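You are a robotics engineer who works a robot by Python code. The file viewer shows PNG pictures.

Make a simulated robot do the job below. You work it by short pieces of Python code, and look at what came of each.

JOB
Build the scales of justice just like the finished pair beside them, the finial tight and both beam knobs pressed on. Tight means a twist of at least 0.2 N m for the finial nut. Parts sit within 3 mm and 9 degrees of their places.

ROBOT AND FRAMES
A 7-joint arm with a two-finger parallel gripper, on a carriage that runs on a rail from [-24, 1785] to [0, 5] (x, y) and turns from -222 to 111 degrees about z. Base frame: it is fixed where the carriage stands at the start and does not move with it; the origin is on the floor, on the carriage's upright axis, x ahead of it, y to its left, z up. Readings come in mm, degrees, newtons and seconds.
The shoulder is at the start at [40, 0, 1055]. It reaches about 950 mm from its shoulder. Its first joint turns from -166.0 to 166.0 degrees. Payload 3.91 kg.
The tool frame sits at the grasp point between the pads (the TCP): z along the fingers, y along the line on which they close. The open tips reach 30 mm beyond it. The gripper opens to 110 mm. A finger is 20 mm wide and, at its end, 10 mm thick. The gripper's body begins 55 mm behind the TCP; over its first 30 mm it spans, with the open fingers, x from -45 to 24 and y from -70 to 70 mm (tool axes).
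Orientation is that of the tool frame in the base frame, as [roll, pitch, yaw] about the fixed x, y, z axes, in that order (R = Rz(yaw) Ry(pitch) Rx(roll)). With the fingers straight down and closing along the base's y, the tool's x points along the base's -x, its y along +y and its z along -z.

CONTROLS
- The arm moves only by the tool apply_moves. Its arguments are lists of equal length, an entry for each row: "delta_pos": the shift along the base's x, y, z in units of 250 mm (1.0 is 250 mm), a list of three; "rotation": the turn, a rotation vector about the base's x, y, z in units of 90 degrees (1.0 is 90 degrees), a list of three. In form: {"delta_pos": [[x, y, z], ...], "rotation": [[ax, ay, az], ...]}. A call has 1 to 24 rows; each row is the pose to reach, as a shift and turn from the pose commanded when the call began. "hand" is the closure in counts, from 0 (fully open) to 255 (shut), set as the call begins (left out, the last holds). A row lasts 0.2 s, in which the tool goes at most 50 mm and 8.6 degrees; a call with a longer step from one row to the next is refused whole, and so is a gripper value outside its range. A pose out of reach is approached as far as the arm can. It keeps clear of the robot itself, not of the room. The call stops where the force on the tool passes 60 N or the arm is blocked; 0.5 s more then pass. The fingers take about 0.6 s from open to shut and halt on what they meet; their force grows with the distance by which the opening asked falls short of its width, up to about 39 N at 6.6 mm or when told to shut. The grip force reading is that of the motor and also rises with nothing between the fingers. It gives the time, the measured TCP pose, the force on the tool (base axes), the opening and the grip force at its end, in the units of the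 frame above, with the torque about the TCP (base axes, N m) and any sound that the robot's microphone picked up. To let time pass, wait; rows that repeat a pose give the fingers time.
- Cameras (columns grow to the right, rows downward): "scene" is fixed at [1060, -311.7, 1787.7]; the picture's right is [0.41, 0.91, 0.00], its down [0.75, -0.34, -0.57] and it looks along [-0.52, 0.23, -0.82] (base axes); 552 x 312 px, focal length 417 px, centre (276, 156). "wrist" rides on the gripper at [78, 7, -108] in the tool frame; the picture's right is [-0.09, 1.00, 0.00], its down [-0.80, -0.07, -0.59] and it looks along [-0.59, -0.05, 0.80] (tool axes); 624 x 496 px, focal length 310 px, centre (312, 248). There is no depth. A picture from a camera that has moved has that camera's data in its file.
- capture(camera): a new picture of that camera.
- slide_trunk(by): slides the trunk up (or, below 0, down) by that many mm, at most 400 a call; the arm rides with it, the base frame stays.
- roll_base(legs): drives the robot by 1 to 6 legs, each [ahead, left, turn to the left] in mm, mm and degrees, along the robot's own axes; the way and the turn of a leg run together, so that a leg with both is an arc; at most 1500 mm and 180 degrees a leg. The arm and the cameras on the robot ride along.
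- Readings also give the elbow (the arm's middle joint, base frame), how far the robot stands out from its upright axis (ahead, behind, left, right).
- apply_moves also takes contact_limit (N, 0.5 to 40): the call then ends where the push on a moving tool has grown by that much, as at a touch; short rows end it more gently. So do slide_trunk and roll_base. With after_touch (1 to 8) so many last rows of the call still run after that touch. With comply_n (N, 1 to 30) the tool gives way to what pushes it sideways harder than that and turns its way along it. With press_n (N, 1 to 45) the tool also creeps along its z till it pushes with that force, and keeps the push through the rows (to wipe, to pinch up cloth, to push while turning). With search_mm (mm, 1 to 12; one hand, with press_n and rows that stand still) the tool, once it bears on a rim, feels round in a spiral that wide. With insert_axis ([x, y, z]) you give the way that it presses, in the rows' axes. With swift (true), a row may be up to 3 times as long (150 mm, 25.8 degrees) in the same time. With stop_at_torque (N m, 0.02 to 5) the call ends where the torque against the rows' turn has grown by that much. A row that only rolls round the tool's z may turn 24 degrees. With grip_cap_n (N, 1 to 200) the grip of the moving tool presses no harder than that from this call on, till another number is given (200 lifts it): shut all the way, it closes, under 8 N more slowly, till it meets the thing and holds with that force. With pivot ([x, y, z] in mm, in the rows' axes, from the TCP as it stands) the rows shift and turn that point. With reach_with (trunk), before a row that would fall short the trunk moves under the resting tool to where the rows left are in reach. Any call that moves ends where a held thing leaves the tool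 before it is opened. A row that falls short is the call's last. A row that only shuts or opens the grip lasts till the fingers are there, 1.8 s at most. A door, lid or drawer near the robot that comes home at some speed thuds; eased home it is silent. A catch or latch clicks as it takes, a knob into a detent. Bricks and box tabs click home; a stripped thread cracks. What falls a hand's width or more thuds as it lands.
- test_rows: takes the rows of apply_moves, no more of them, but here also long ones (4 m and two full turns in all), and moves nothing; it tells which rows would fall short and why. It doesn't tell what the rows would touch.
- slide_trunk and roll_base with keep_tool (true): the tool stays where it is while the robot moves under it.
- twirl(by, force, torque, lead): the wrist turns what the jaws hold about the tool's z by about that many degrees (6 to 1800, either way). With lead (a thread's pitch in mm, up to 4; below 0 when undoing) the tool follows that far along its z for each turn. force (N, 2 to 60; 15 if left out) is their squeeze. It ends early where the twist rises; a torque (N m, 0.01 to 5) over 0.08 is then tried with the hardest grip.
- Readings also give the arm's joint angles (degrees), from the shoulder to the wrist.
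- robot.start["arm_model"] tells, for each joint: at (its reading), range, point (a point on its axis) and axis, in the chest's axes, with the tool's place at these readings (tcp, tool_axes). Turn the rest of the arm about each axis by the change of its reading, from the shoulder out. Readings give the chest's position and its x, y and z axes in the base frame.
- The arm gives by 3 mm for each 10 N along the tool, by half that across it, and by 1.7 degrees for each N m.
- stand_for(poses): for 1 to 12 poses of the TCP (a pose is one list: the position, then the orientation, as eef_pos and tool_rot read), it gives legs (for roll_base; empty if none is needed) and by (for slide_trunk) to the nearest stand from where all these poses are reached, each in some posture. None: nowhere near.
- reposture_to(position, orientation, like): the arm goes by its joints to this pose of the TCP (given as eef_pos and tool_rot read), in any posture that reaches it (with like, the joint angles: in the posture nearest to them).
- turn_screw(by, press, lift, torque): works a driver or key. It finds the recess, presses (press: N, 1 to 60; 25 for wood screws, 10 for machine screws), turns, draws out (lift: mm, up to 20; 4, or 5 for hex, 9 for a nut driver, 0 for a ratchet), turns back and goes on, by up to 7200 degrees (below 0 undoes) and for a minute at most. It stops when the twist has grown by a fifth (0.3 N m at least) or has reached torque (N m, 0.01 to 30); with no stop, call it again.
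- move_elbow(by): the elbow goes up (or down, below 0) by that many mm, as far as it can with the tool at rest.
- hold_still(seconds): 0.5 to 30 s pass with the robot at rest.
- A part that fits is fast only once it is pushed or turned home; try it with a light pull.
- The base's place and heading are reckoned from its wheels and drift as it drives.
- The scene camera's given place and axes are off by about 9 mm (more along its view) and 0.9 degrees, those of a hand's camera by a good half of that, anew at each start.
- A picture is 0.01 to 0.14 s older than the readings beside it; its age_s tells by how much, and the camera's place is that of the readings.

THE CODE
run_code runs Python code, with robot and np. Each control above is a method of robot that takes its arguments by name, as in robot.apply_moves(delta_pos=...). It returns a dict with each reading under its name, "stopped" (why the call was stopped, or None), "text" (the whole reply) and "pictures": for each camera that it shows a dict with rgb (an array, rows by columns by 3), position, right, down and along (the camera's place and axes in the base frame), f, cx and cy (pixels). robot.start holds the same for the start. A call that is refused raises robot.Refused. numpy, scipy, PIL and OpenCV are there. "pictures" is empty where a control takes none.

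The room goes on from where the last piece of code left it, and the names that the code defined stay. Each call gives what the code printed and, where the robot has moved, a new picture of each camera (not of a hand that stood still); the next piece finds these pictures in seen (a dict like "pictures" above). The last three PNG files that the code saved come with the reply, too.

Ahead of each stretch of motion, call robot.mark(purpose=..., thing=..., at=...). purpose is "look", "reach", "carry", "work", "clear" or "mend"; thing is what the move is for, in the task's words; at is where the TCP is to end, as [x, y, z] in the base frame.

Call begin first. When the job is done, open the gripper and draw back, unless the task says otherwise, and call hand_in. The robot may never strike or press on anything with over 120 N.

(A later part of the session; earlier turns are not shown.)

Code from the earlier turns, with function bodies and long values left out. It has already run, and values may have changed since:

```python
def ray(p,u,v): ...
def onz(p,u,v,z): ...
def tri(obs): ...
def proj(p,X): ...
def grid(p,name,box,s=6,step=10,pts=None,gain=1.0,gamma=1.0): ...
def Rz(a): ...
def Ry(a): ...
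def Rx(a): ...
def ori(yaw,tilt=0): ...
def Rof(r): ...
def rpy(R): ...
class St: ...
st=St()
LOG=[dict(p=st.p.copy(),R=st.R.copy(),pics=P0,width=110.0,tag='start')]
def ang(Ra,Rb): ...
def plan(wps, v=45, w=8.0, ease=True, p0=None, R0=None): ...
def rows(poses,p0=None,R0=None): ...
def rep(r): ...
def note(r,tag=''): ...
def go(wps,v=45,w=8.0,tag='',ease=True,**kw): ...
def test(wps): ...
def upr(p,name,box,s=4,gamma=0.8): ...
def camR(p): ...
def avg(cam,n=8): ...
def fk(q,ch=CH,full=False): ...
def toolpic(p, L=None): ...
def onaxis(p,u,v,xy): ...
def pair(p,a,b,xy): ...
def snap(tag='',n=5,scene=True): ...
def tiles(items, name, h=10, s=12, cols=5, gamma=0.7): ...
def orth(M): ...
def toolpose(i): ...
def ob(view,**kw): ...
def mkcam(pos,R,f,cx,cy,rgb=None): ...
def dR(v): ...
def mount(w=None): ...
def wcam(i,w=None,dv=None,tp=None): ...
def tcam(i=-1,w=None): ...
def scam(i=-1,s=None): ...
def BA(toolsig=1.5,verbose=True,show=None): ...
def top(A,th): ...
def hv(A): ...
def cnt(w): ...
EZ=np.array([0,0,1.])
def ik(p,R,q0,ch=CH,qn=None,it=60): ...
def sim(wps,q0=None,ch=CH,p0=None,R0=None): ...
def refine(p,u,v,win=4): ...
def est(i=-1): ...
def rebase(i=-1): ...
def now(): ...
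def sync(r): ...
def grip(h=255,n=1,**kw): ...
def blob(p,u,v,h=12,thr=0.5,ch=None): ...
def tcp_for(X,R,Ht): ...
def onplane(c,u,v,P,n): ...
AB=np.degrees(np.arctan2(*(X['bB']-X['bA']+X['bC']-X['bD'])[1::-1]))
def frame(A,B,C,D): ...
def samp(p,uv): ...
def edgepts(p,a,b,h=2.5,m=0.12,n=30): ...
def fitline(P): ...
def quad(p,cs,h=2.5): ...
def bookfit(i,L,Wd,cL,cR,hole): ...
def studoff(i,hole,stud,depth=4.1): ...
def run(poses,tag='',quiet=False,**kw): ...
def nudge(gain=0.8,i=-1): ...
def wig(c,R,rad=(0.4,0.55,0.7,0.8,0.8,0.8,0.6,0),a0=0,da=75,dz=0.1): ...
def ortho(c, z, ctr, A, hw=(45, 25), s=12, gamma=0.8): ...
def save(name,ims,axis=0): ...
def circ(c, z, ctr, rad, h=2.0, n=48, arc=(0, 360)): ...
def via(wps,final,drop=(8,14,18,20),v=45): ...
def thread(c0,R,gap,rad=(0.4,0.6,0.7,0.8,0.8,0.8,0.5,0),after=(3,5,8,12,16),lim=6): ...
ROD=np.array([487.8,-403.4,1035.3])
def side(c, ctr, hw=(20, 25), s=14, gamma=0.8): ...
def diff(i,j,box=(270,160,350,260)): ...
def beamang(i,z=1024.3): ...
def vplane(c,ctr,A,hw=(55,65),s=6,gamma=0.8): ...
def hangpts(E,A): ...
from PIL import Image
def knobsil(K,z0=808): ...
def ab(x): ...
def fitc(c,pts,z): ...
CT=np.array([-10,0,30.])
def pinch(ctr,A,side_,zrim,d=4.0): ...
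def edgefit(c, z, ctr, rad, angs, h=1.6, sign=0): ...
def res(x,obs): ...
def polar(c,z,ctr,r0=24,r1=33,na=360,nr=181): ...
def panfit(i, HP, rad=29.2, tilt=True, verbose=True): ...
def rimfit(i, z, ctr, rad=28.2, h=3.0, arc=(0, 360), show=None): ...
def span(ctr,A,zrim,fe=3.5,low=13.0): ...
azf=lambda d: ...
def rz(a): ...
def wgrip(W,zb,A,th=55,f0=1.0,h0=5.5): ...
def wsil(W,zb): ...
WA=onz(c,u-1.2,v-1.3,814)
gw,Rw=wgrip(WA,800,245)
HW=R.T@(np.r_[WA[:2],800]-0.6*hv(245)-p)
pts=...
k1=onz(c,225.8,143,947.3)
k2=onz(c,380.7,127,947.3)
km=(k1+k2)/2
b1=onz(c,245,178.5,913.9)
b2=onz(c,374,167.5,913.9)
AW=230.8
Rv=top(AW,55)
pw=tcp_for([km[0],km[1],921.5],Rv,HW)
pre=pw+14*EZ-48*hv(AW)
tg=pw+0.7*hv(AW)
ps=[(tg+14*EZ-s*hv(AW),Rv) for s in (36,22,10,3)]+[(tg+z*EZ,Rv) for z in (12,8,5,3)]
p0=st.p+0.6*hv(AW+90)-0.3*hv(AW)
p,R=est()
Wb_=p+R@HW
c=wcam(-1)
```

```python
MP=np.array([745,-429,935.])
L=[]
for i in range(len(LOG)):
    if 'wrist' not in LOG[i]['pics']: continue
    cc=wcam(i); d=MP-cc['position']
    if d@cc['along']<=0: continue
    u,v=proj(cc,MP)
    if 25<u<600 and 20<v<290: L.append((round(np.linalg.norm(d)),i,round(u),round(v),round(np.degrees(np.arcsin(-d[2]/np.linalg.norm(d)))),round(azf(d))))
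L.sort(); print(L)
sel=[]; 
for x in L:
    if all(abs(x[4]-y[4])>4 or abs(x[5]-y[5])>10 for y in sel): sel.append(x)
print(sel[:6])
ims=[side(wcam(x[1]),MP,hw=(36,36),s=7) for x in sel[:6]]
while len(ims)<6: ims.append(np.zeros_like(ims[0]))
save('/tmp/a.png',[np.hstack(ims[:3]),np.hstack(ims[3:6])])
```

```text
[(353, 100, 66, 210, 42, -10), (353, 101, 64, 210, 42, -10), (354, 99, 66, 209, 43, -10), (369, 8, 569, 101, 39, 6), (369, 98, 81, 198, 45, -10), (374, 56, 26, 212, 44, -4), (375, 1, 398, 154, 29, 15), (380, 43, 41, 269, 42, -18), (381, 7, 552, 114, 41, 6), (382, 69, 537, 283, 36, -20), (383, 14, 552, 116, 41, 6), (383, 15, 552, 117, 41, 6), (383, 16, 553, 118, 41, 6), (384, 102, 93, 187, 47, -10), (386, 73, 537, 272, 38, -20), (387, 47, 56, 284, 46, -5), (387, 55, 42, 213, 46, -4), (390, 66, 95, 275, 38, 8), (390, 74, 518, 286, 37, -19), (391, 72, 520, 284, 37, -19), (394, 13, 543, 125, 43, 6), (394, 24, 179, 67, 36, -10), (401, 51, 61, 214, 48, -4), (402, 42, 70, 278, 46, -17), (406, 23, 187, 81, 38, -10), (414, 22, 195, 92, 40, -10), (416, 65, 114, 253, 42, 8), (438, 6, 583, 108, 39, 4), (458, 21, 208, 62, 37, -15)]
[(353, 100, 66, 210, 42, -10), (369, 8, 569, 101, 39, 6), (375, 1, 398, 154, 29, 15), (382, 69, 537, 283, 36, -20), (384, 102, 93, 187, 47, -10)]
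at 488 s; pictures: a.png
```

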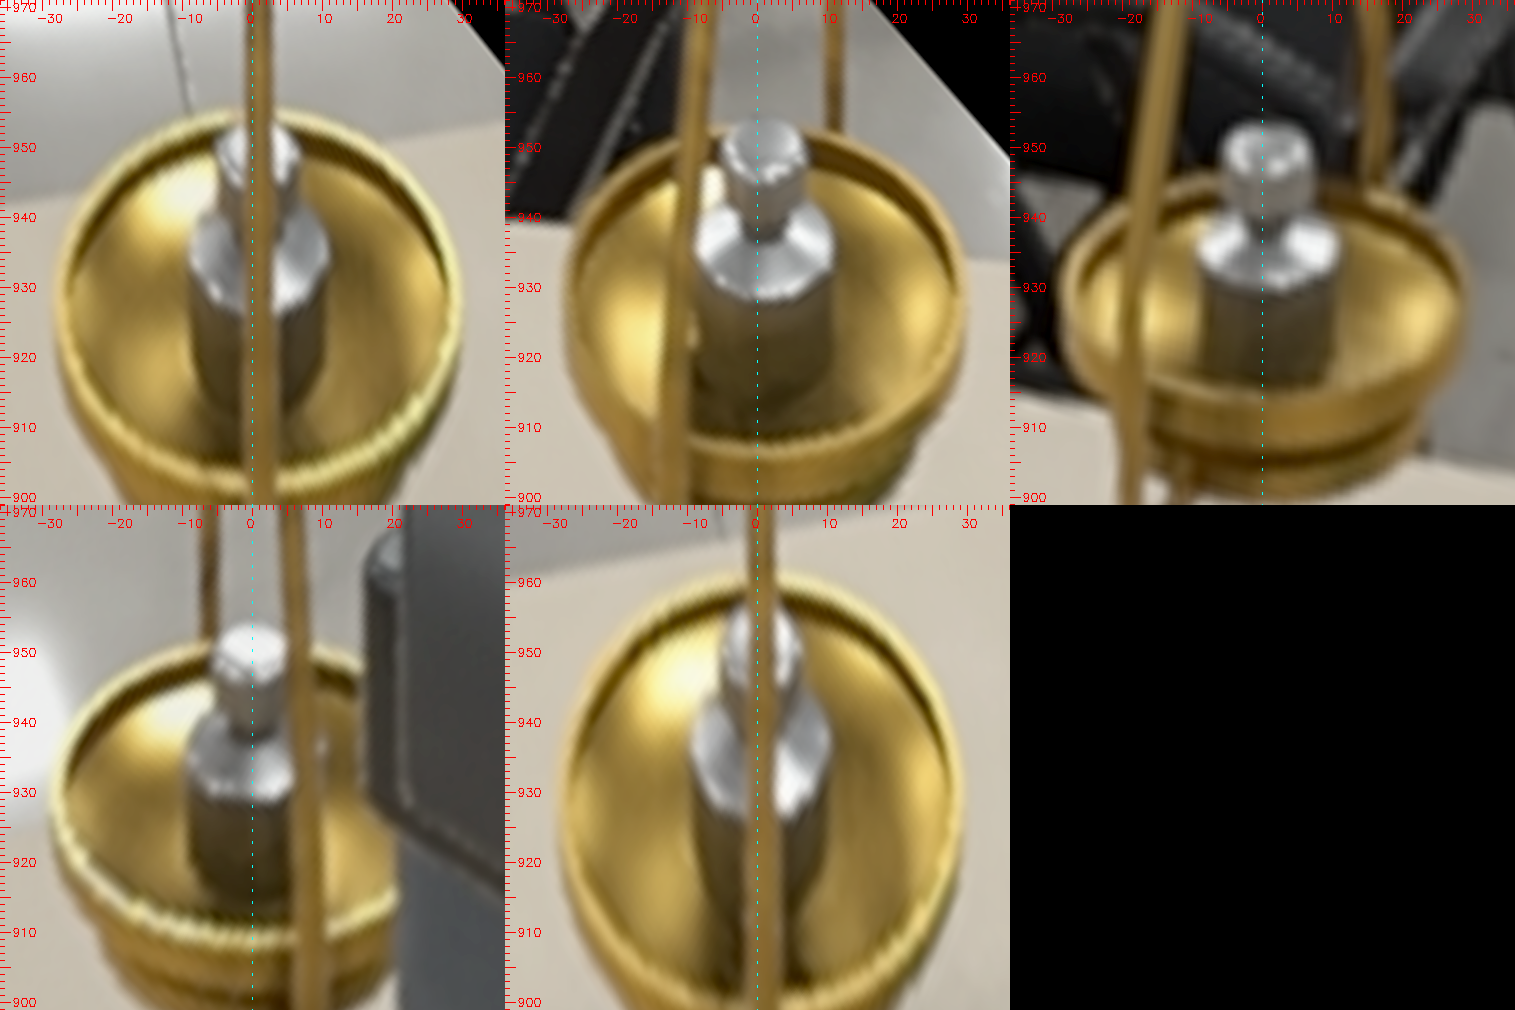

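```python
p0=st.p.copy()
out=p0-55*hv(AW)+22*EZ
robot.mark(purpose='clear',thing='first weight',at=[float(x) for x in out])
r=grip(cnt(25.5))
snap('weight A let go',scene=False)
r=run([(p0-s*hv(AW)+z*EZ,Rv) for s,z in ((0,3),(1,8),(6,13),(17,17),(33,20),(48,21.5),(55,22))])
snap('weight A placed')
a=LOG[-3]['pics']['wrist']['rgb'][165:295,230:400]; b=LOG[-2]['pics']['wrist']['rgb'][165:295,230:400]
Image.fromarray(np.hstack([a,b])).resize((1530,585),Image.BICUBIC).save('/tmp/a.png')
c=wcam(-1)
grid(c,'/tmp/b.png',(220,110,400,230),s=7,gamma=0.8,pts=[proj(c,np.r_[km[:2],929]+29.05*hv(a)) for a in range(0,360,20)]+[proj(c,x) for x in wsil(km,918.3)])
```

```text
t 489.1 pos [560.2, -314.1, 948.6] rot [-179.9, -54.8, -128.9] F [0.5, -1.5, 0.0] T [-0.01, -0.02, 0.01] w 24.4 ff 0.1 stopped None
   q [5.8, 56.8, -19.2, 69.2, -35.2, 79.9, -56.6] elbow [376.4, -49.1, 1232.9] trunk [-500.0, 90.0] {'mean force': [0.01, 0.29, 0.15], "joints allow a turn about the tool's z of": [280.0, -120.0]}
   cmd [ 561.28 -313.05  949.13] err [-0.52 -0.15 -0.33] rot err 0.43
snap 124 weight A let go cam in tool [  77.33    6.62 -109.32] fk [ 561.31 -312.3   948.99]
t 491.0 pos [596.1, -270.8, 970.9] rot [180.0, -54.8, -128.9] F [0.7, 0.6, -0.4] T [0.03, 0.01, 0.0] w 24.4 ff 0.0 stopped None
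   q [3.2, 58.8, -18.1, 60.7, -33.7, 87.9, -57.9] elbow [381.7, -32.7, 1221.3] trunk [-500.0, 90.0] {"joints allow a turn about the tool's z of": [270.0, -120.0]}
   cmd [ 596.04 -270.43  971.13] err [ 0.22 -0.06 -0.05] rot err 0.36
snap 125 weight A placed cam in tool [  77.9     6.13 -108.5 ] fk [ 596.43 -270.17  971.25]
at 491 s; pictures: scene, wrist, a.png, b.png
```

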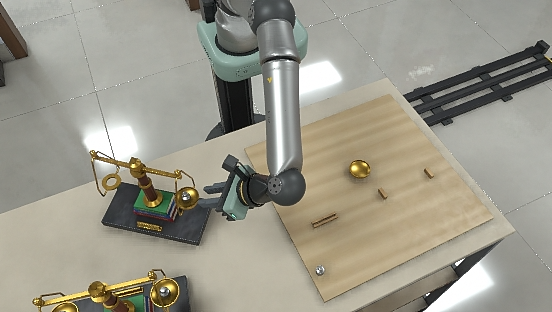

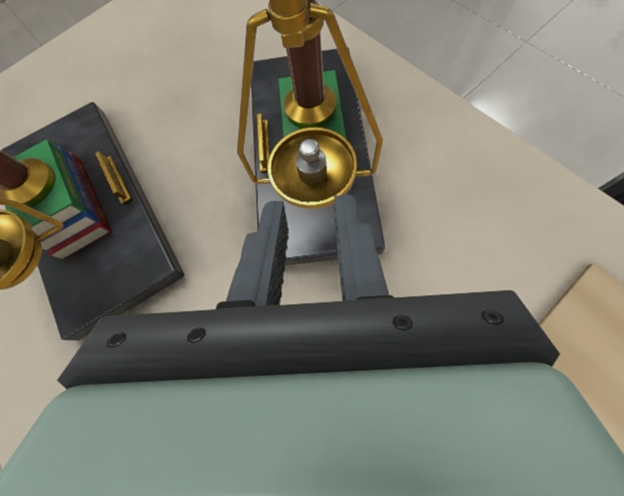

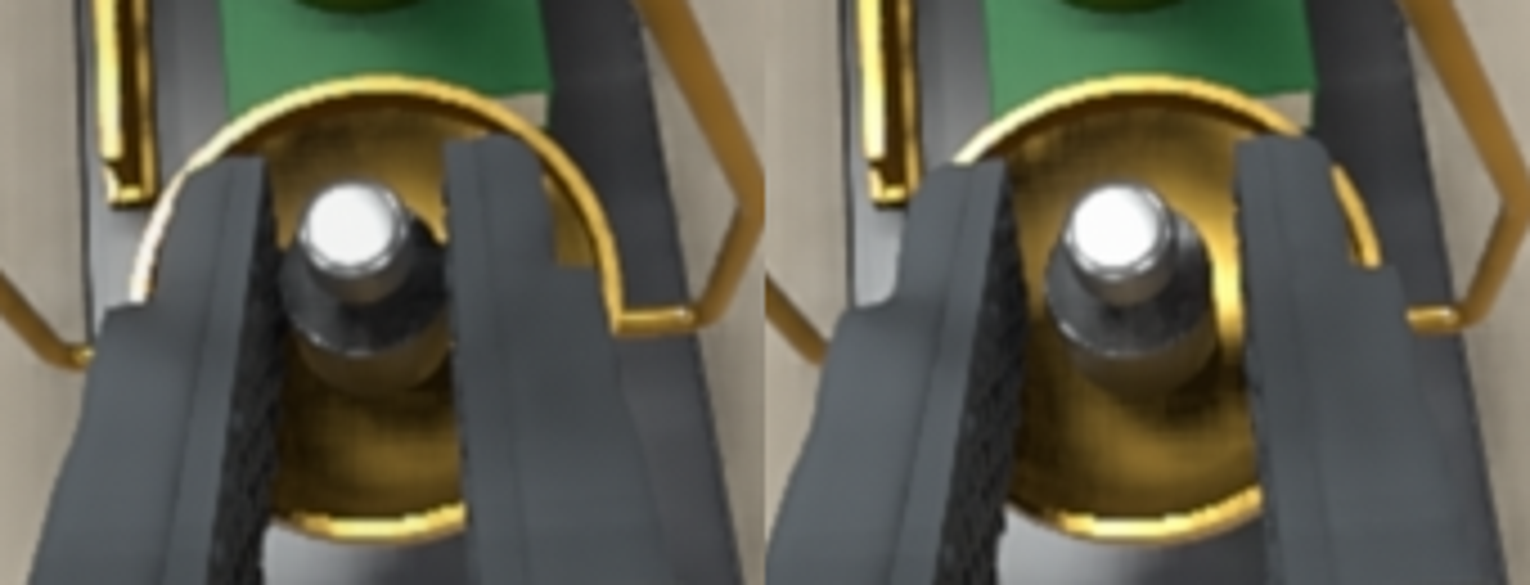

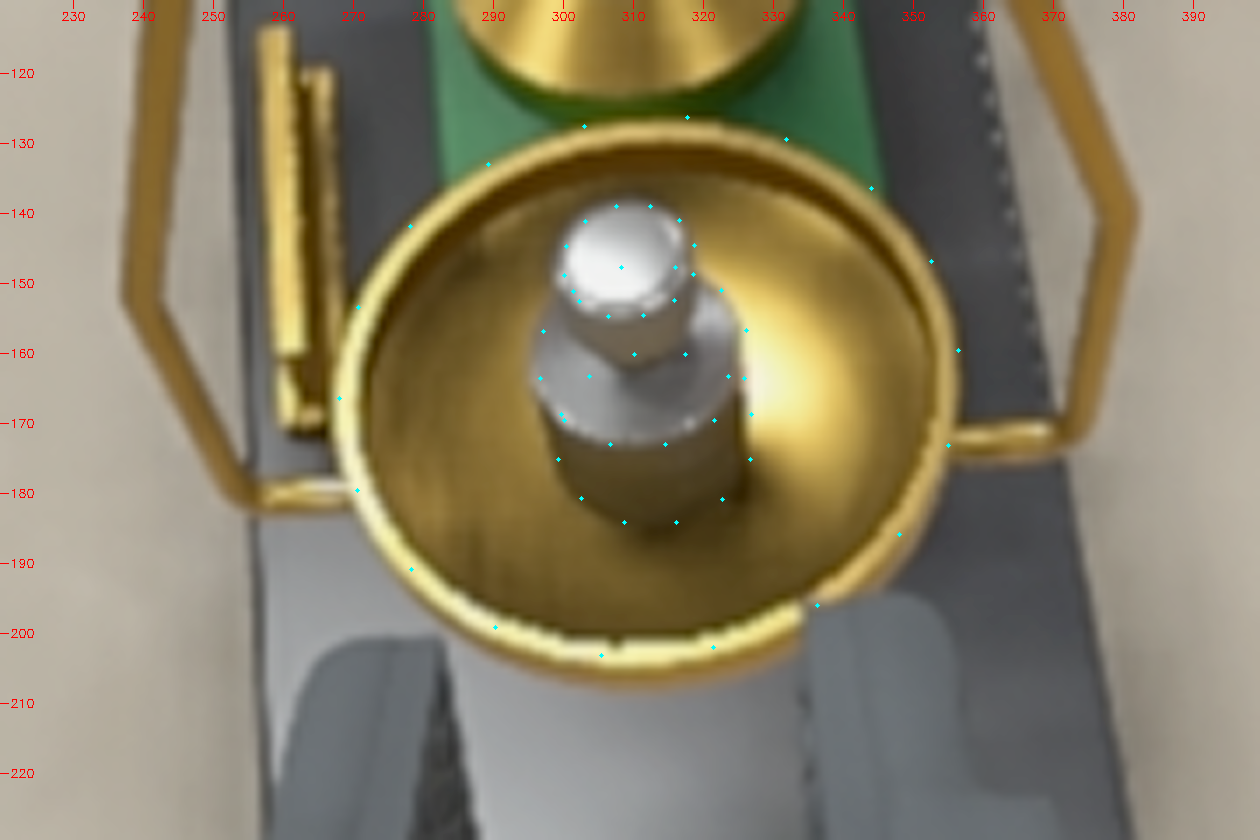

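```python
T5=50; FT=np.array([10,0,30.])
def tipgrip(ctr,A,zrim,f0=-1.3,dz=0.6):
    R=top(A,T5); F=np.array([ctr[0],ctr[1],zrim+dz])+f0*hv(A); return F-R@FT,R
PA=np.array([592.4,134.2,825.5])
ga,Ra=tipgrip(PA,85,825.5); print(ga,ga+Ra@CT)
RC2=np.r_[(ROD-100.3*hv(AB-2.7))[:2],916.1]; print(RC2)
pa,Rb=tipgrip(RC2,AB-2.7,929)
Wa=[(np.array([610,-190,985.]),top(215,38)),(np.array([600,-60,965.]),top(160,18)),(np.array([592,70,900.]),top(105,38)),(ga+26*EZ-5*hv(85),Ra)]
Wb=[(ga,Ra),(ga+45*EZ,Ra),(np.array([470,-70,930.]),top(72,T5)),(np.array([345,-290,955.]),top(60,T5)),(np.array([322,-480,957.]),top(53,T5)),(pa+9*EZ-55*hv(AB-2.7),Rb),(pa+9*EZ,Rb),(pa,Rb)]
sim(Wa+Wb); test(Wa+Wb)
```

```text
[589.72 103.61 837.72] [591.17 120.1  810.78]
[ 424.75 -481.4   916.1 ]
[ 610. -190.  985.] q [  6.  55.  -8.  56. -20.  96. -45.] err 0.0 elbow [ 372.  -41. 1240.] wrist [ 713. -118. 1146.]
[600. -60. 965.] q [ 6. 44. -3. 75.  6. 79. 10.] err 0.0 elbow [ 330.  -31. 1302.] wrist [ 660.  -82. 1160.]
[592.  70. 900.] q [ 6. 47.  1. 88. 39. 66. 47.] err 0.0 elbow [ 343.  -29. 1287.] wrist [ 625.  -52. 1062.]
[589.  99. 864.] q [10. 49.  5. 98. 62. 55. 41.] err 0.0 elbow [ 348.  -49. 1277.] wrist [576. -58. 996.]
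[590. 104. 838.] q [ 8. 52.  4. 98. 64. 55. 39.] err 0.0 elbow [ 360.  -45. 1260.] wrist [576. -53. 970.]
[590. 104. 883.] q [ 7. 47.  2. 99. 63. 57. 43.] err 0.0 elbow [ 341.  -37. 1289.] wrist [ 576.  -53. 1015.]
[470. -70. 930.] q [ 26.  32.  -4. 119.  61.  63.  32.] err 0.0 elbow [ 248. -106. 1358.] wrist [ 422. -219. 1062.]
[ 345. -290.  955.] q [ 56.  33.  -8. 111.  45.  76.  29.] err 0.0 elbow [ 170. -201. 1353.] wrist [ 267. -426. 1087.]
[ 322. -480.  957.] q [70. 51. -5. 75. 42. 91. 39.] err 0.0 elbow [ 147. -300. 1266.] wrist [ 228. -605. 1089.]
[ 371. -548.  950.] q [70. 65. -3. 47. 43. 99. 52.] err 0.0 elbow [ 163. -339. 1180.] wrist [ 272. -670. 1082.]
[ 405. -505.  950.] q [66. 59. -1. 59. 43. 91. 51.] err 0.0 elbow [ 178. -317. 1217.] wrist [ 307. -627. 1082.]
[ 405. -505.  941.] q [67. 60. -1. 59. 43. 91. 50.] err 0.0 elbow [ 178. -319. 1213.] wrist [ 307. -627. 1073.]
every row is in reach
at 491 s; pictures: scene, wrist
```

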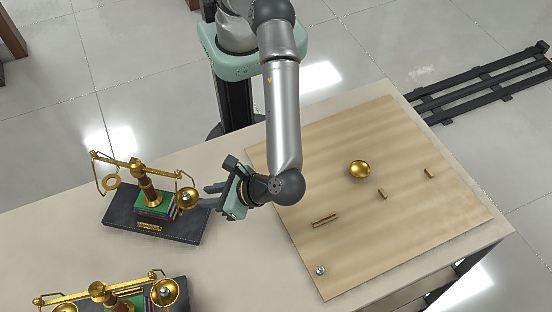

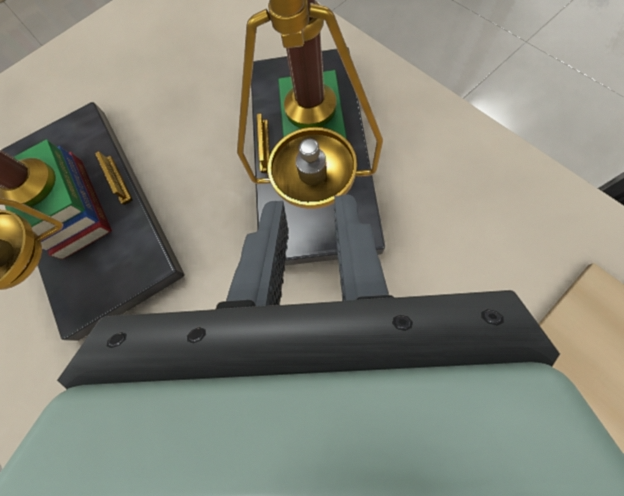

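```python
robot.mark(purpose='reach',thing='second pan',at=[float(x) for x in ga])
ps=plan(Wa[:3]+[(ga+34*EZ-6*hv(85),Ra)],v=45)+[(ga+24*EZ-3*hv(85),Ra),(ga+19*EZ-2*hv(85),Ra)]
r=run(ps,hand=cnt(74))
snap('over pan A')
f=rimfit(-1,825.5,PA,29.1); print(f)
p,R=est(); print(p-st.p)
```

```text
t 496.3 pos [588.3, 103.1, 856.4] rot [179.9, -49.9, 85.1] F [-0.6, 0.5, -0.2] T [-0.03, 0.03, 0.0] w 73.9 ff 0.0 stopped None
   q [3.6, 49.6, -3.0, 98.3, 67.2, 58.9, 38.2] elbow [353.1, -21.3, 1271.6] trunk [-500.0, 90.0] {"joints allow a turn about the tool's z of": [130.0, -300.0]}
   cmd [589.55 101.62 856.72] err [-1.53  0.48  0.25] rot err 0.12
snap 126 over pan A cam in tool [  77.27    7.26 -110.05] fk [587.75 101.09 857.55]
(array([591.98, 133.62, 825.5 ]), np.float64(29.218230640089867), 65, np.float64(0.10186588673130004))
[-1.39  0.1   0.3 ]
at 496 s; pictures: scene, wrist
```

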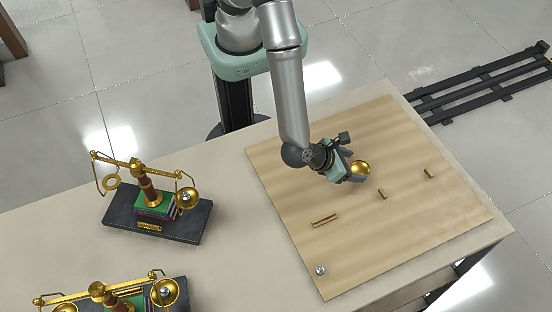

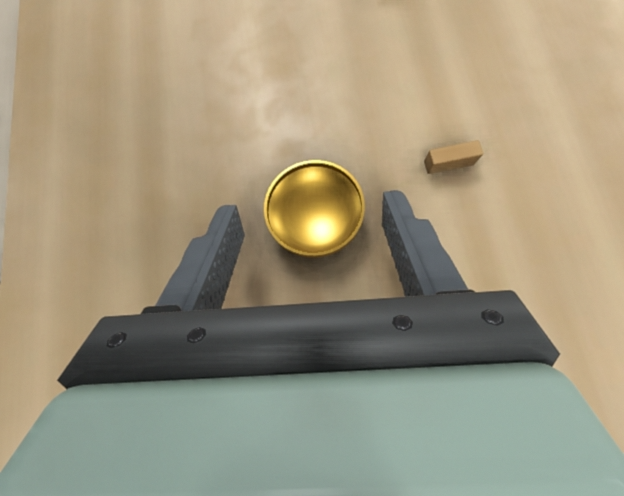

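```python
PA=f[0]
ga,Ra=tipgrip(PA,85,825.5,f0=-1.0,dz=0.6); ga=ga+np.array([0.7,0,0])
r=run([(ga+z*EZ-s*hv(85),Ra) for z,s in ((13,1.2),(7,0.5),(3,0.1),(1,0),(0,0))],contact_limit=3)
snap('at pan A',scene=False)
f=rimfit(-1,825.5,PA,29.1); print(f)
p,R=est(); F=p+R@FT; d=F-f[0]; print('tip ahead of centre',d@hv(85),'side',d@hv(175),'above rim',d[2],'lowest',(p+R@CT)[2])
```

```text
t 497.7 pos [589.0, 104.2, 838.4] rot [179.9, -49.9, 85.2] F [-0.3, 0.9, 1.1] T [0.04, 0.04, -0.01] w 73.9 ff 0.1 stopped None
   q [3.8, 51.9, -2.5, 97.5, 67.9, 58.0, 36.8] elbow [364.4, -20.8, 1262.1] trunk [-500.0, 90.0] {"joints allow a turn about the tool's z of": [140.0, -300.0]}
   cmd [590.03 103.32 837.72] err [-1.17  0.07  0.9 ] rot err 0.17
snap 127 at pan A cam in tool [  78.47    6.32 -109.87] fk [588.71 102.59 838.85]
(array([591.59, 133.62, 825.5 ]), np.float64(29.248963241395145), 60, np.float64(0.09708272998024547))
tip ahead of centre -1.1072371407389838 side 0.19971779864697117 above rim 1.8647594447736537 lowest 812.0741755380712
at 498 s; pictures: scene, wrist
```

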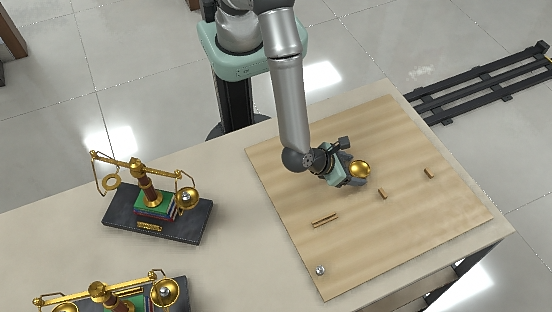

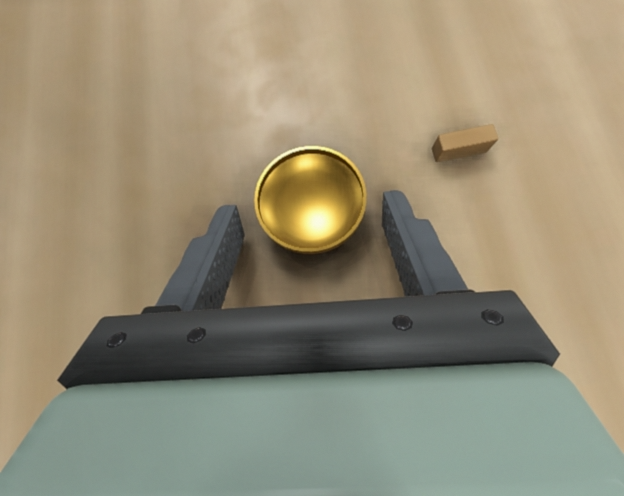

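```python
r=grip(255,grip_cap_n=13)
snap('pan A gripped',scene=False)
p,R=est(); f=rimfit(-1,825.5,PA,29.1); HPA=R.T@(f[0]-p); print(f,HPA,'tip ahead',(p+R@FT-f[0])@hv(85))
if r['width']>54 and (p+R@FT-f[0])@hv(85)>-3.5:
    robot.mark(purpose='carry',thing='second pan',at=[float(x) for x in pa])
    r=run([(st.p+z*EZ,Ra) for z in (1,2.5,4,4,4,4)])
    snap('pan A lifted',scene=False)
    p,R=est(); X_=p+R@HPA; f2=rimfit(-1,X_[2],X_,29.1); print(f2,R.T@(f2[0]-p))
a=LOG[-2]['pics']['wrist']['rgb'][135:275,215:410]; b=LOG[-1]['pics']['wrist']['rgb'][135:275,215:410]
Image.fromarray(np.hstack([a,b])).resize((1560,560),Image.BICUBIC).save('/tmp/a.png')
```

```text
t 499.3 pos [589.0, 104.1, 838.3] rot [179.9, -49.9, 85.2] F [-0.3, -1.1, 0.4] T [0.01, 0.01, 0.01] w 55.7 ff 11.1 stopped None
   q [3.8, 51.9, -2.5, 97.5, 68.0, 58.0, 36.8] elbow [362.8, -20.8, 1261.2] trunk [-500.0, 90.0] {'mean force': [-0.18, -0.15, 0.13], "joints allow a turn about the tool's z of": [140.0, -300.0]}
   cmd [590.03 103.32 837.72] err [-1.05  0.07  0.92] rot err 0.17
snap 128 pan A gripped cam in tool [  78.41    6.33 -109.95] fk [588.97 102.69 838.99]
(array([592.13, 134.01, 825.5 ]), np.float64(27.813015130234525), 65, np.float64(0.6405104000265673)) [ 9.61  0.58 32.41] tip ahead -1.5888008963402898
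t 500.6 pos [590.4, 104.3, 841.7] rot [179.8, -49.7, 85.3] F [0.2, -0.5, -1.1] T [-0.03, 0.0, -0.02] w 55.7 ff 11.3 stopped None
   q [3.7, 51.5, -2.5, 97.6, 67.8, 58.1, 37.1] elbow [361.6, -23.2, 1262.6] trunk [-500.0, 90.0] {'mean force': [0.19, 0.13, -0.77], "joints allow a turn about the tool's z of": [140.0, -300.0]}
   cmd [590.03 103.32 841.72] err [-0.4   0.63  0.29] rot err 0.36
snap 129 pan A lifted cam in tool [  77.79    5.45 -109.87] fk [588.86 103.61 842.33]
(array([592.54, 134.53, 828.68]), np.float64(27.813766251371096), 65, np.float64(0.7256006209952375)) [ 9.65  0.56 32.46]
at 501 s; pictures: scene, wrist, a.png
```

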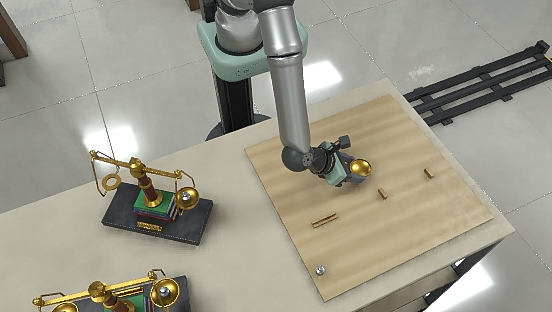

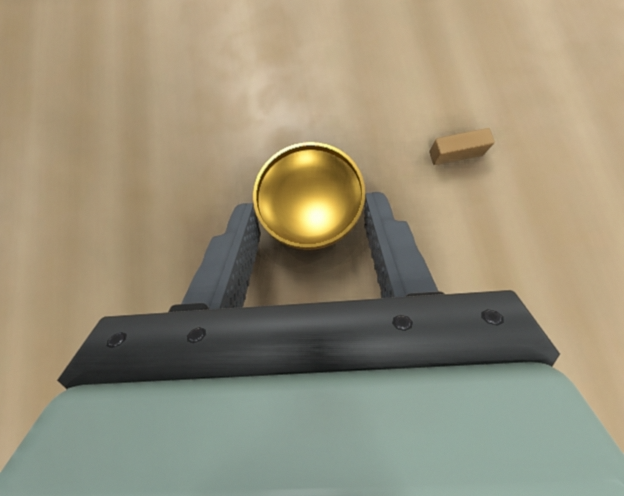

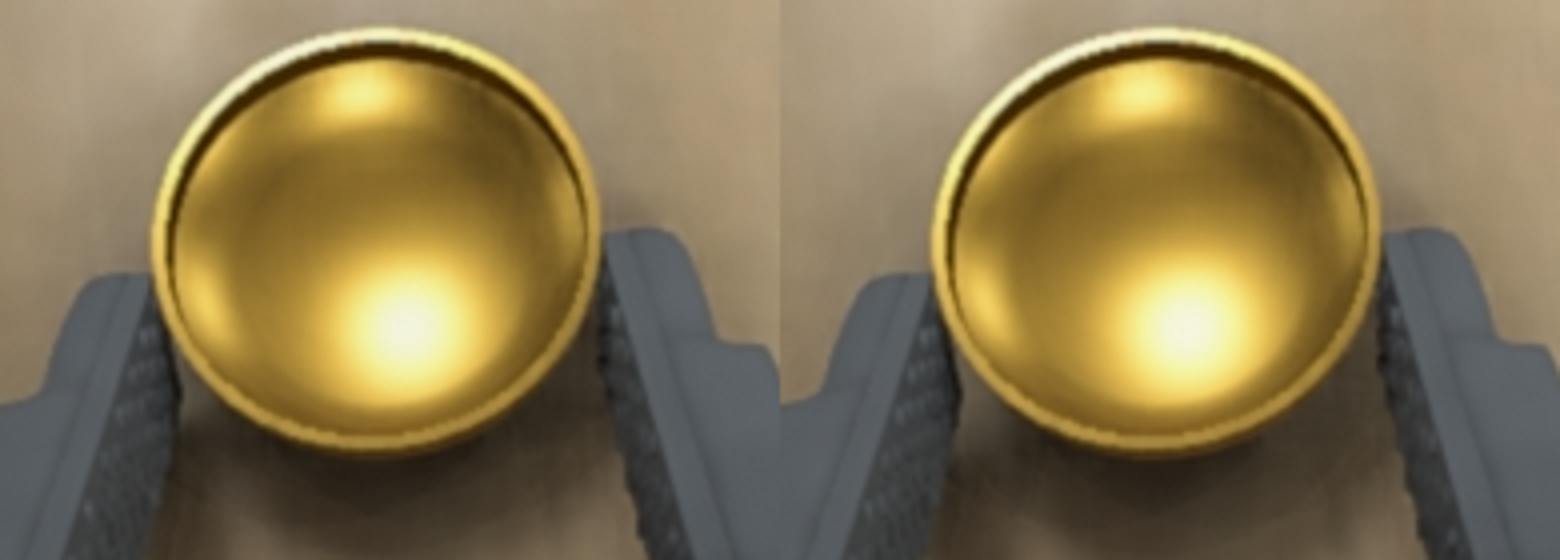

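```python
import cv2
def panin(i,H0):
    p,R=est(i); X_=p+R@H0
    for k in range(2):
        f=rimfit(i,X_[2],X_,29.1,h=2.0 if k else 3.0); X_=f[0]
    return R.T@(X_-p),f
p,R=est(128); H0=R.T@(np.r_[PA[:2]+2.3*hv(85)[:2],825.5]-p)
for i in (128,129):
    H,f=panin(i,H0); p,R=est(i); print(i,H,f,'tip ahead',(p+R@FT-f[0])@hv(85))
HPA=H
def shift(i,j,box=(150,242,265,355)):
    a,b=[cv2.cvtColor(LOG[k]['pics']['wrist']['rgb'][box[0]-14:box[1]+14,box[2]-14:box[3]+14],cv2.COLOR_RGB2GRAY).astype(np.float32) for k in (i,j)]
    W_=np.eye(2,3,dtype=np.float32); cv2.findTransformECC(a,b,W_,cv2.MOTION_AFFINE); return W_
print(shift(128,129))
for nm,i in (('128',128),('129',129)):
    g=LOG[i]['pics']['wrist']['rgb'].astype(float); col=(g[...,0]-g[...,2])[:,305:316].mean(1)
    def edge(v0,v1,s):
        d=s*np.gradient(col)[v0:v1]; w=np.clip(d-0.3*d.max(),0,None); return v0+(w*np.arange(len(w))).sum()/w.sum()
    lum=g.sum(2)[:,305:316].mean(1); col=lum
    print(nm,edge(138,145,1),edge(144,148,-1),edge(245,252,-1))
```

```text
128 [10.8  -0.37 33.82] (array([591.35, 135.93, 825.5 ]), np.float64(29.31659613920134), 54, np.float64(0.06374430286702015)) tip ahead -3.4332799064890342
129 [10.79 -0.38 33.81] (array([591.75, 136.37, 828.68]), np.float64(29.302513794701163), 54, np.float64(0.05634393906704105)) tip ahead -3.4185320617290684
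[[ 1.    0.   -0.08]
 [-0.    1.    0.04]]
128 141.5670767862437 144.96194769271298 246.694691841824
129 141.56497773235014 144.96445292179644 246.69153358127323
at 501 s; pictures: none, as the robot has not moved
```

```python
p,R=est(128); f=rimfit(128,826.2,p+R@HPA,29.1,h=2); HPA=R.T@(f[0]-p); print(f,HPA)
A2=AB-2.7; Rb=top(A2,T5)
pa=tcp_for([RC2[0],RC2[1],929.3],Rb,HPA); print(pa)
pre=pa+9*EZ-55*hv(A2)
Wb=[(st.p+42*EZ,Ra),(np.array([470,-70,930.]),top(72,T5)),(np.array([340,-290,955.]),top(60,T5)),(np.array([300,-487,957.]),top(53,T5)),(pre-8*hv(A2)+15*hv(A2+90),Rb)]
test(Wb+[(pre,Rb)])
ps=plan(Wb,v=40)+[(pre-3*hv(A2)+5*hv(A2+90),Rb),(pre,Rb)]
r=run(ps)
snap('pan A before hanger')
c=wcam(-1); P=hangpts([RC2[0],RC2[1],1029.3],A2+90)
print(circ(c,916.1,RC2[:2],12.6,h=3,arc=(A2-100,A2+100)))
grid(c,'/tmp/b.png',(200,90,420,270),s=6,gamma=0.8,pts=[proj(c,x) for x in P])
```

```text
(array([591.36, 135.61, 826.2 ]), np.float64(29.178673336556805), 52, np.float64(0.05343719274935843)) [11.13 -0.33 33.13]
[ 404.55 -506.91  942.07]
every row is in reach
t 505.7 pos [368.7, -550.7, 950.3] rot [-179.7, -50.2, 50.9] F [-0.3, -0.6, -0.9] T [-0.02, -0.03, 0.01] w 55.7 ff 10.9 stopped None
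   q [62.8, 67.2, -22.7, 45.7, 59.0, 104.9, 47.6] elbow [194.6, -329.3, 1169.4] trunk [-500.0, 90.0] {"joints allow a turn about the tool's z of": [120.0, -230.0]}
   cmd [ 369.98 -549.69  951.07] err [-1.48 -0.98 -0.98] rot err 0.29
snap 130 pan A before hanger cam in tool [  77.03    5.04 -109.1 ] fk [ 368.29 -550.64  949.87]
(array([ 423.41, -483.45,  916.1 ]), np.float64(12.556794888491519), 48, 0.23886234596658795)
at 506 s; pictures: scene, wrist, b.png
```

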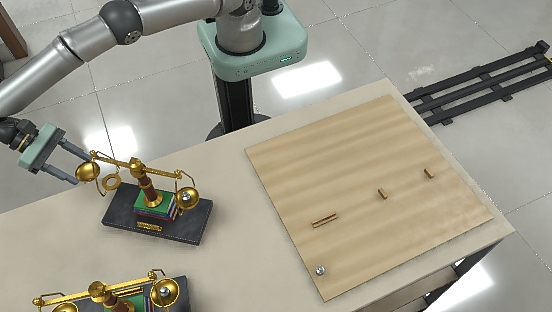

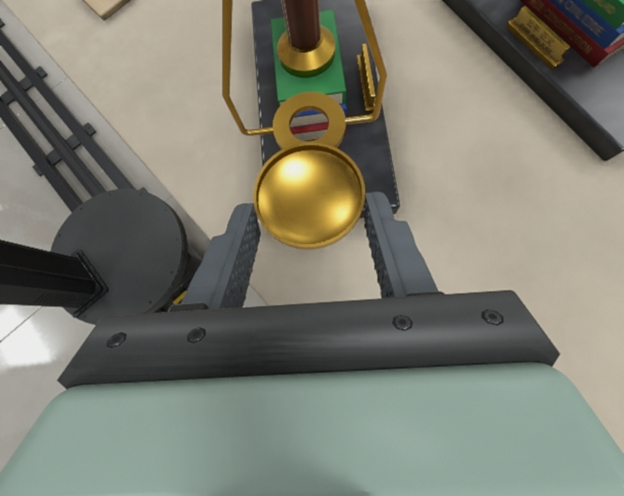

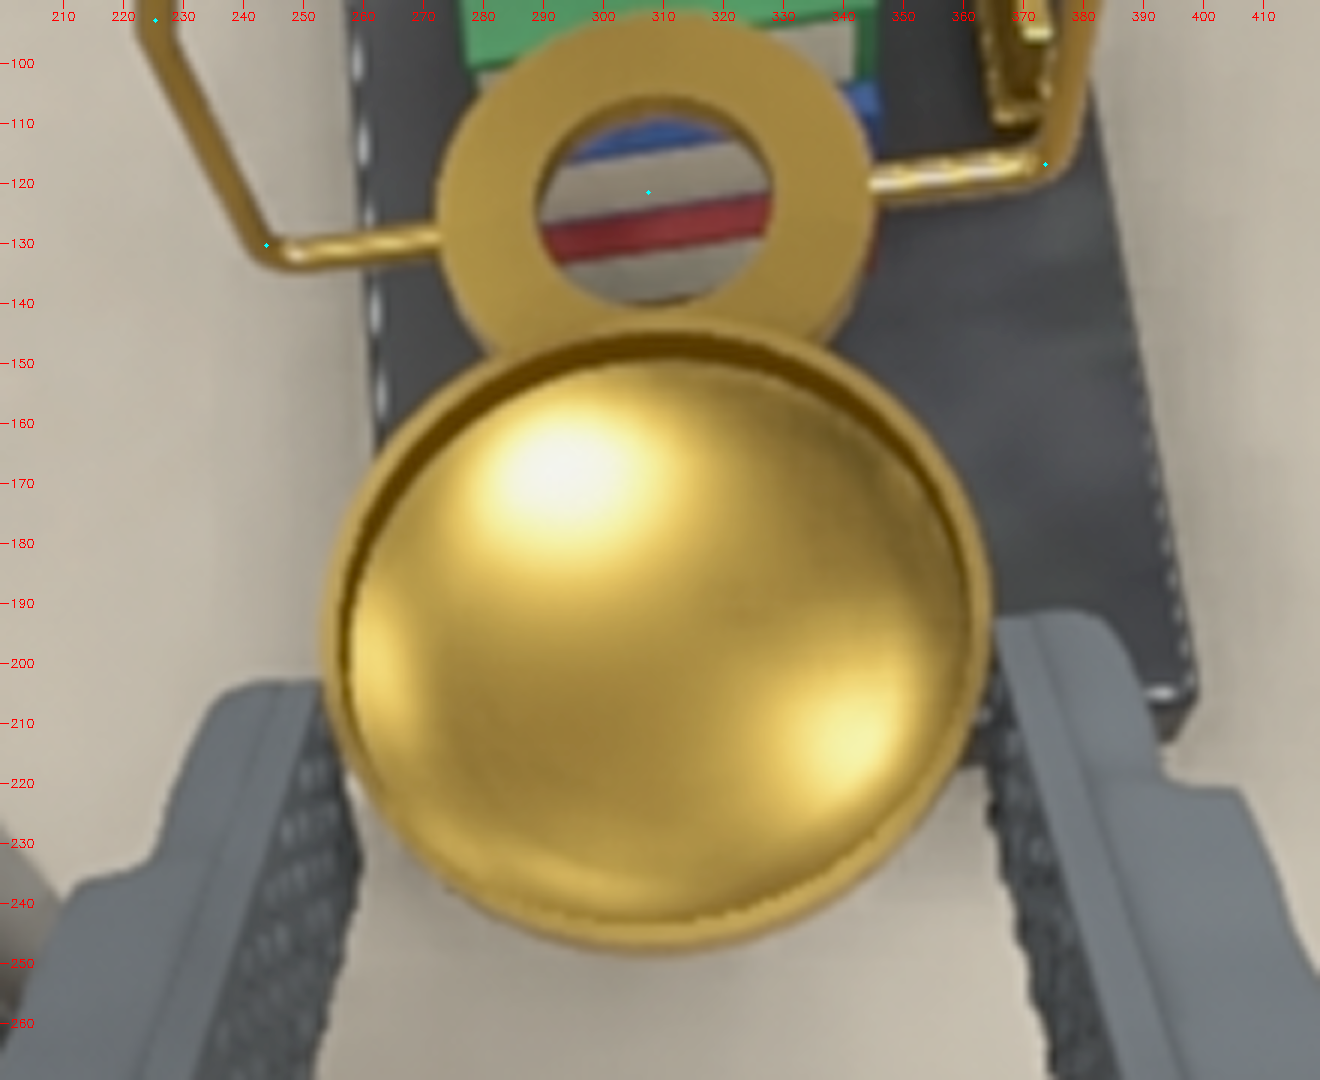

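```python
print(fitc(c,[(288.5,125),(293,112.5),(308,105.3),(323,110),(328.8,121),(323,134),(308,140.5),(294,136)],916.1), fitc(c,[(272,125),(280,105),(311,91),(337,101),(346,121),(279,143)],916.1))
b1=onz(c,245,131.5,913.9); b2=onz(c,374.5,117.5,913.9); bm=(b1+b2)/2; print(bm,np.linalg.norm(b1-b2),azf(b1-b2)-90-AB,'beam',azf(ROD-bm)-AB)
r1=fitc(c,[(288.5,125),(293,112.5),(308,105.3),(323,110),(328.8,121),(323,134),(308,140.5),(294,136)],916.1)[0]
RC2=np.r_[(r1[:2]+bm[:2])/2,916.1]; print(RC2)
A2=azf(b1-b2)-90; Rb=top(A2,T5)
pa=tcp_for([RC2[0],RC2[1],929.3],Rb,HPA); print(pa)
ps=[(pa+9.5*EZ-s*hv(A2),Rb) for s in (45,32,20,11,5,1.5,0)]+[(pa+8*EZ,Rb),(pa+7*EZ,Rb)]
r=run(ps,contact_limit=3)
snap('pan A over ring',scene=False)
p,R=est(); X_=p+R@HPA; print('pan',X_,ab(X_-RC2))
c=wcam(-1); P=hangpts([RC2[0],RC2[1],1029.3],A2+90)
grid(c,'/tmp/b.png',(200,120,420,270),s=6,gamma=0.8,pts=[proj(c,x) for x in P])
```

```text
(array([ 424.59, -482.33,   12.63]), np.float64(0.09)) (array([ 424.81, -482.39,   23.13]), np.float64(0.14))
[ 424.74 -482.31  913.9 ] 82.64900756868742 -2.4290921025914614 beam -2.378078918269047
[ 424.67 -482.32  916.1 ]
[ 404.59 -507.92  942.07]
t 508.7 pos [404.0, -508.2, 949.6] rot [-179.8, -49.9, 51.6] F [0.2, -0.3, -0.3] T [-0.04, 0.01, 0.0] w 55.7 ff 11.1 stopped None
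   q [56.1, 61.8, -24.0, 57.4, 59.8, 100.0, 44.9] elbow [220.1, -303.1, 1204.3] trunk [-500.0, 90.0] {"joints allow a turn about the tool's z of": [130.0, -230.0]}
   cmd [ 404.59 -507.92  949.07] err [-0.82  0.66  1.1 ] rot err 0.46
snap 131 pan A over ring cam in tool [  78.      6.15 -110.15] fk [ 403.53 -506.34  950.73]
pan [ 423.23 -482.09  937.64] [-0.66  1.3  21.54]
at 509 s; pictures: scene, wrist, b.png
```

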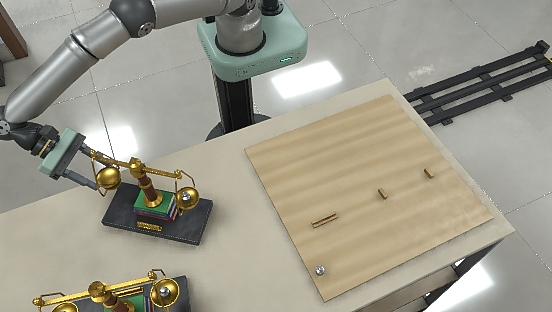

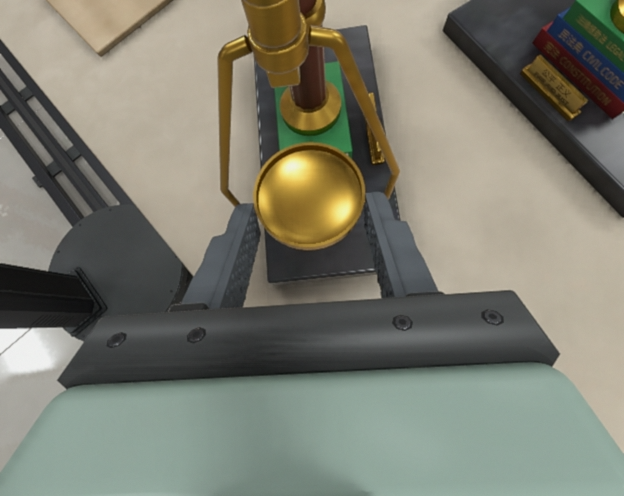

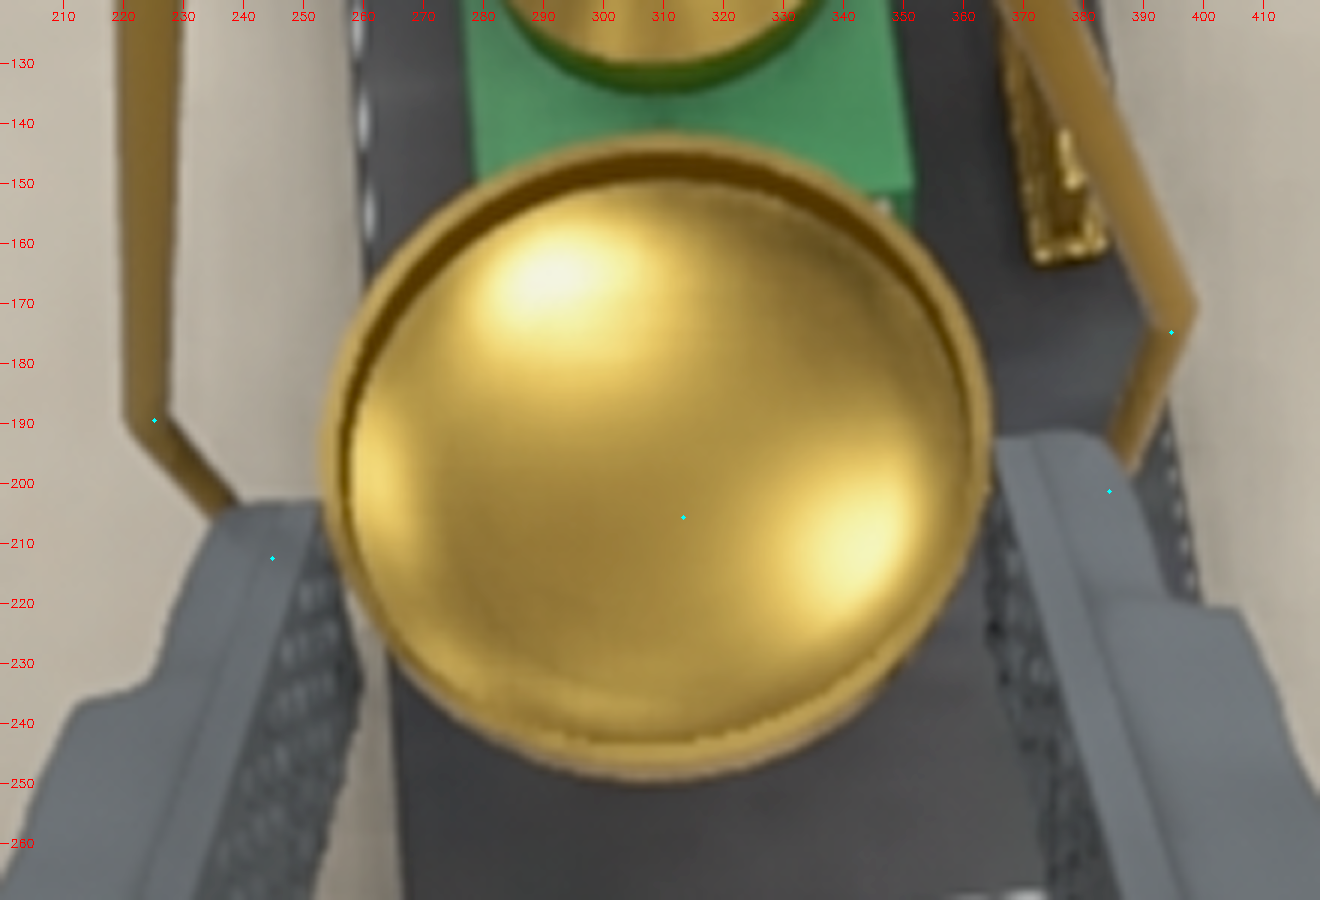

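```python
k1=onz(c,224,189.7,947.3); k2=onz(c,395,171.3,947.3); km2=(k1+k2)/2
print('knees',ab(km2-X_),np.linalg.norm(k1-k2),azf(k1-k2)-90-A2)
d=((km2+RC2)/2-X_)*[1,1,0]; print(ab(d))
p0=st.p+0.75*d
r=run([(p0-z*EZ,Rb) for z in (1,2,3,4,5,6,7,8,9,10)],contact_limit=2.0)
snap('pan A lowered',scene=False)
p,R=est(); X_=p+R@HPA; print('pan',X_,ab(X_-RC2))
c=wcam(-1)
grid(c,'/tmp/b.png',(200,120,420,270),s=6,gamma=0.8,pts=[proj(c,x) for x in P])
```

```text
knees [ 1.75 -1.17  9.66] 84.13660515789128 1.3192999035252342
[ 1.2  -1.23 -0.  ]
t 511.2 pos [405.8, -507.2, 940.7] rot [-179.9, -50.0, 51.4] F [-0.3, -0.3, 1.5] T [-0.02, -0.02, -0.01] w 55.7 ff 11.2 stopped stopped in row 10: the force on the tool changed by as much as was asked; the commanded pose now lies on the row's line, as far along as the tool got
   q [56.2, 62.6, -23.7, 57.1, 59.9, 99.4, 44.6] elbow [225.7, -300.4, 1198.0] trunk [-499.0, 91.0] {"joints allow a turn about the tool's z of": [130.0, -230.0], 'stopped in row 10': "the force on the tool changed by as much as was asked; the commanded pose now lies on the row's line, as far along as the tool got"}
   cmd [ 405.87 -507.74  941.54] err [-0.37  0.64  0.  ] rot err 0.17
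snap 132 pan A lowered cam in tool [  78.03    7.01 -109.27] fk [ 405.19 -507.    942.38]
pan [ 425.29 -481.66  928.76] [ 0.9  -0.11 12.66]
at 511 s; pictures: scene, wrist, b.png
```

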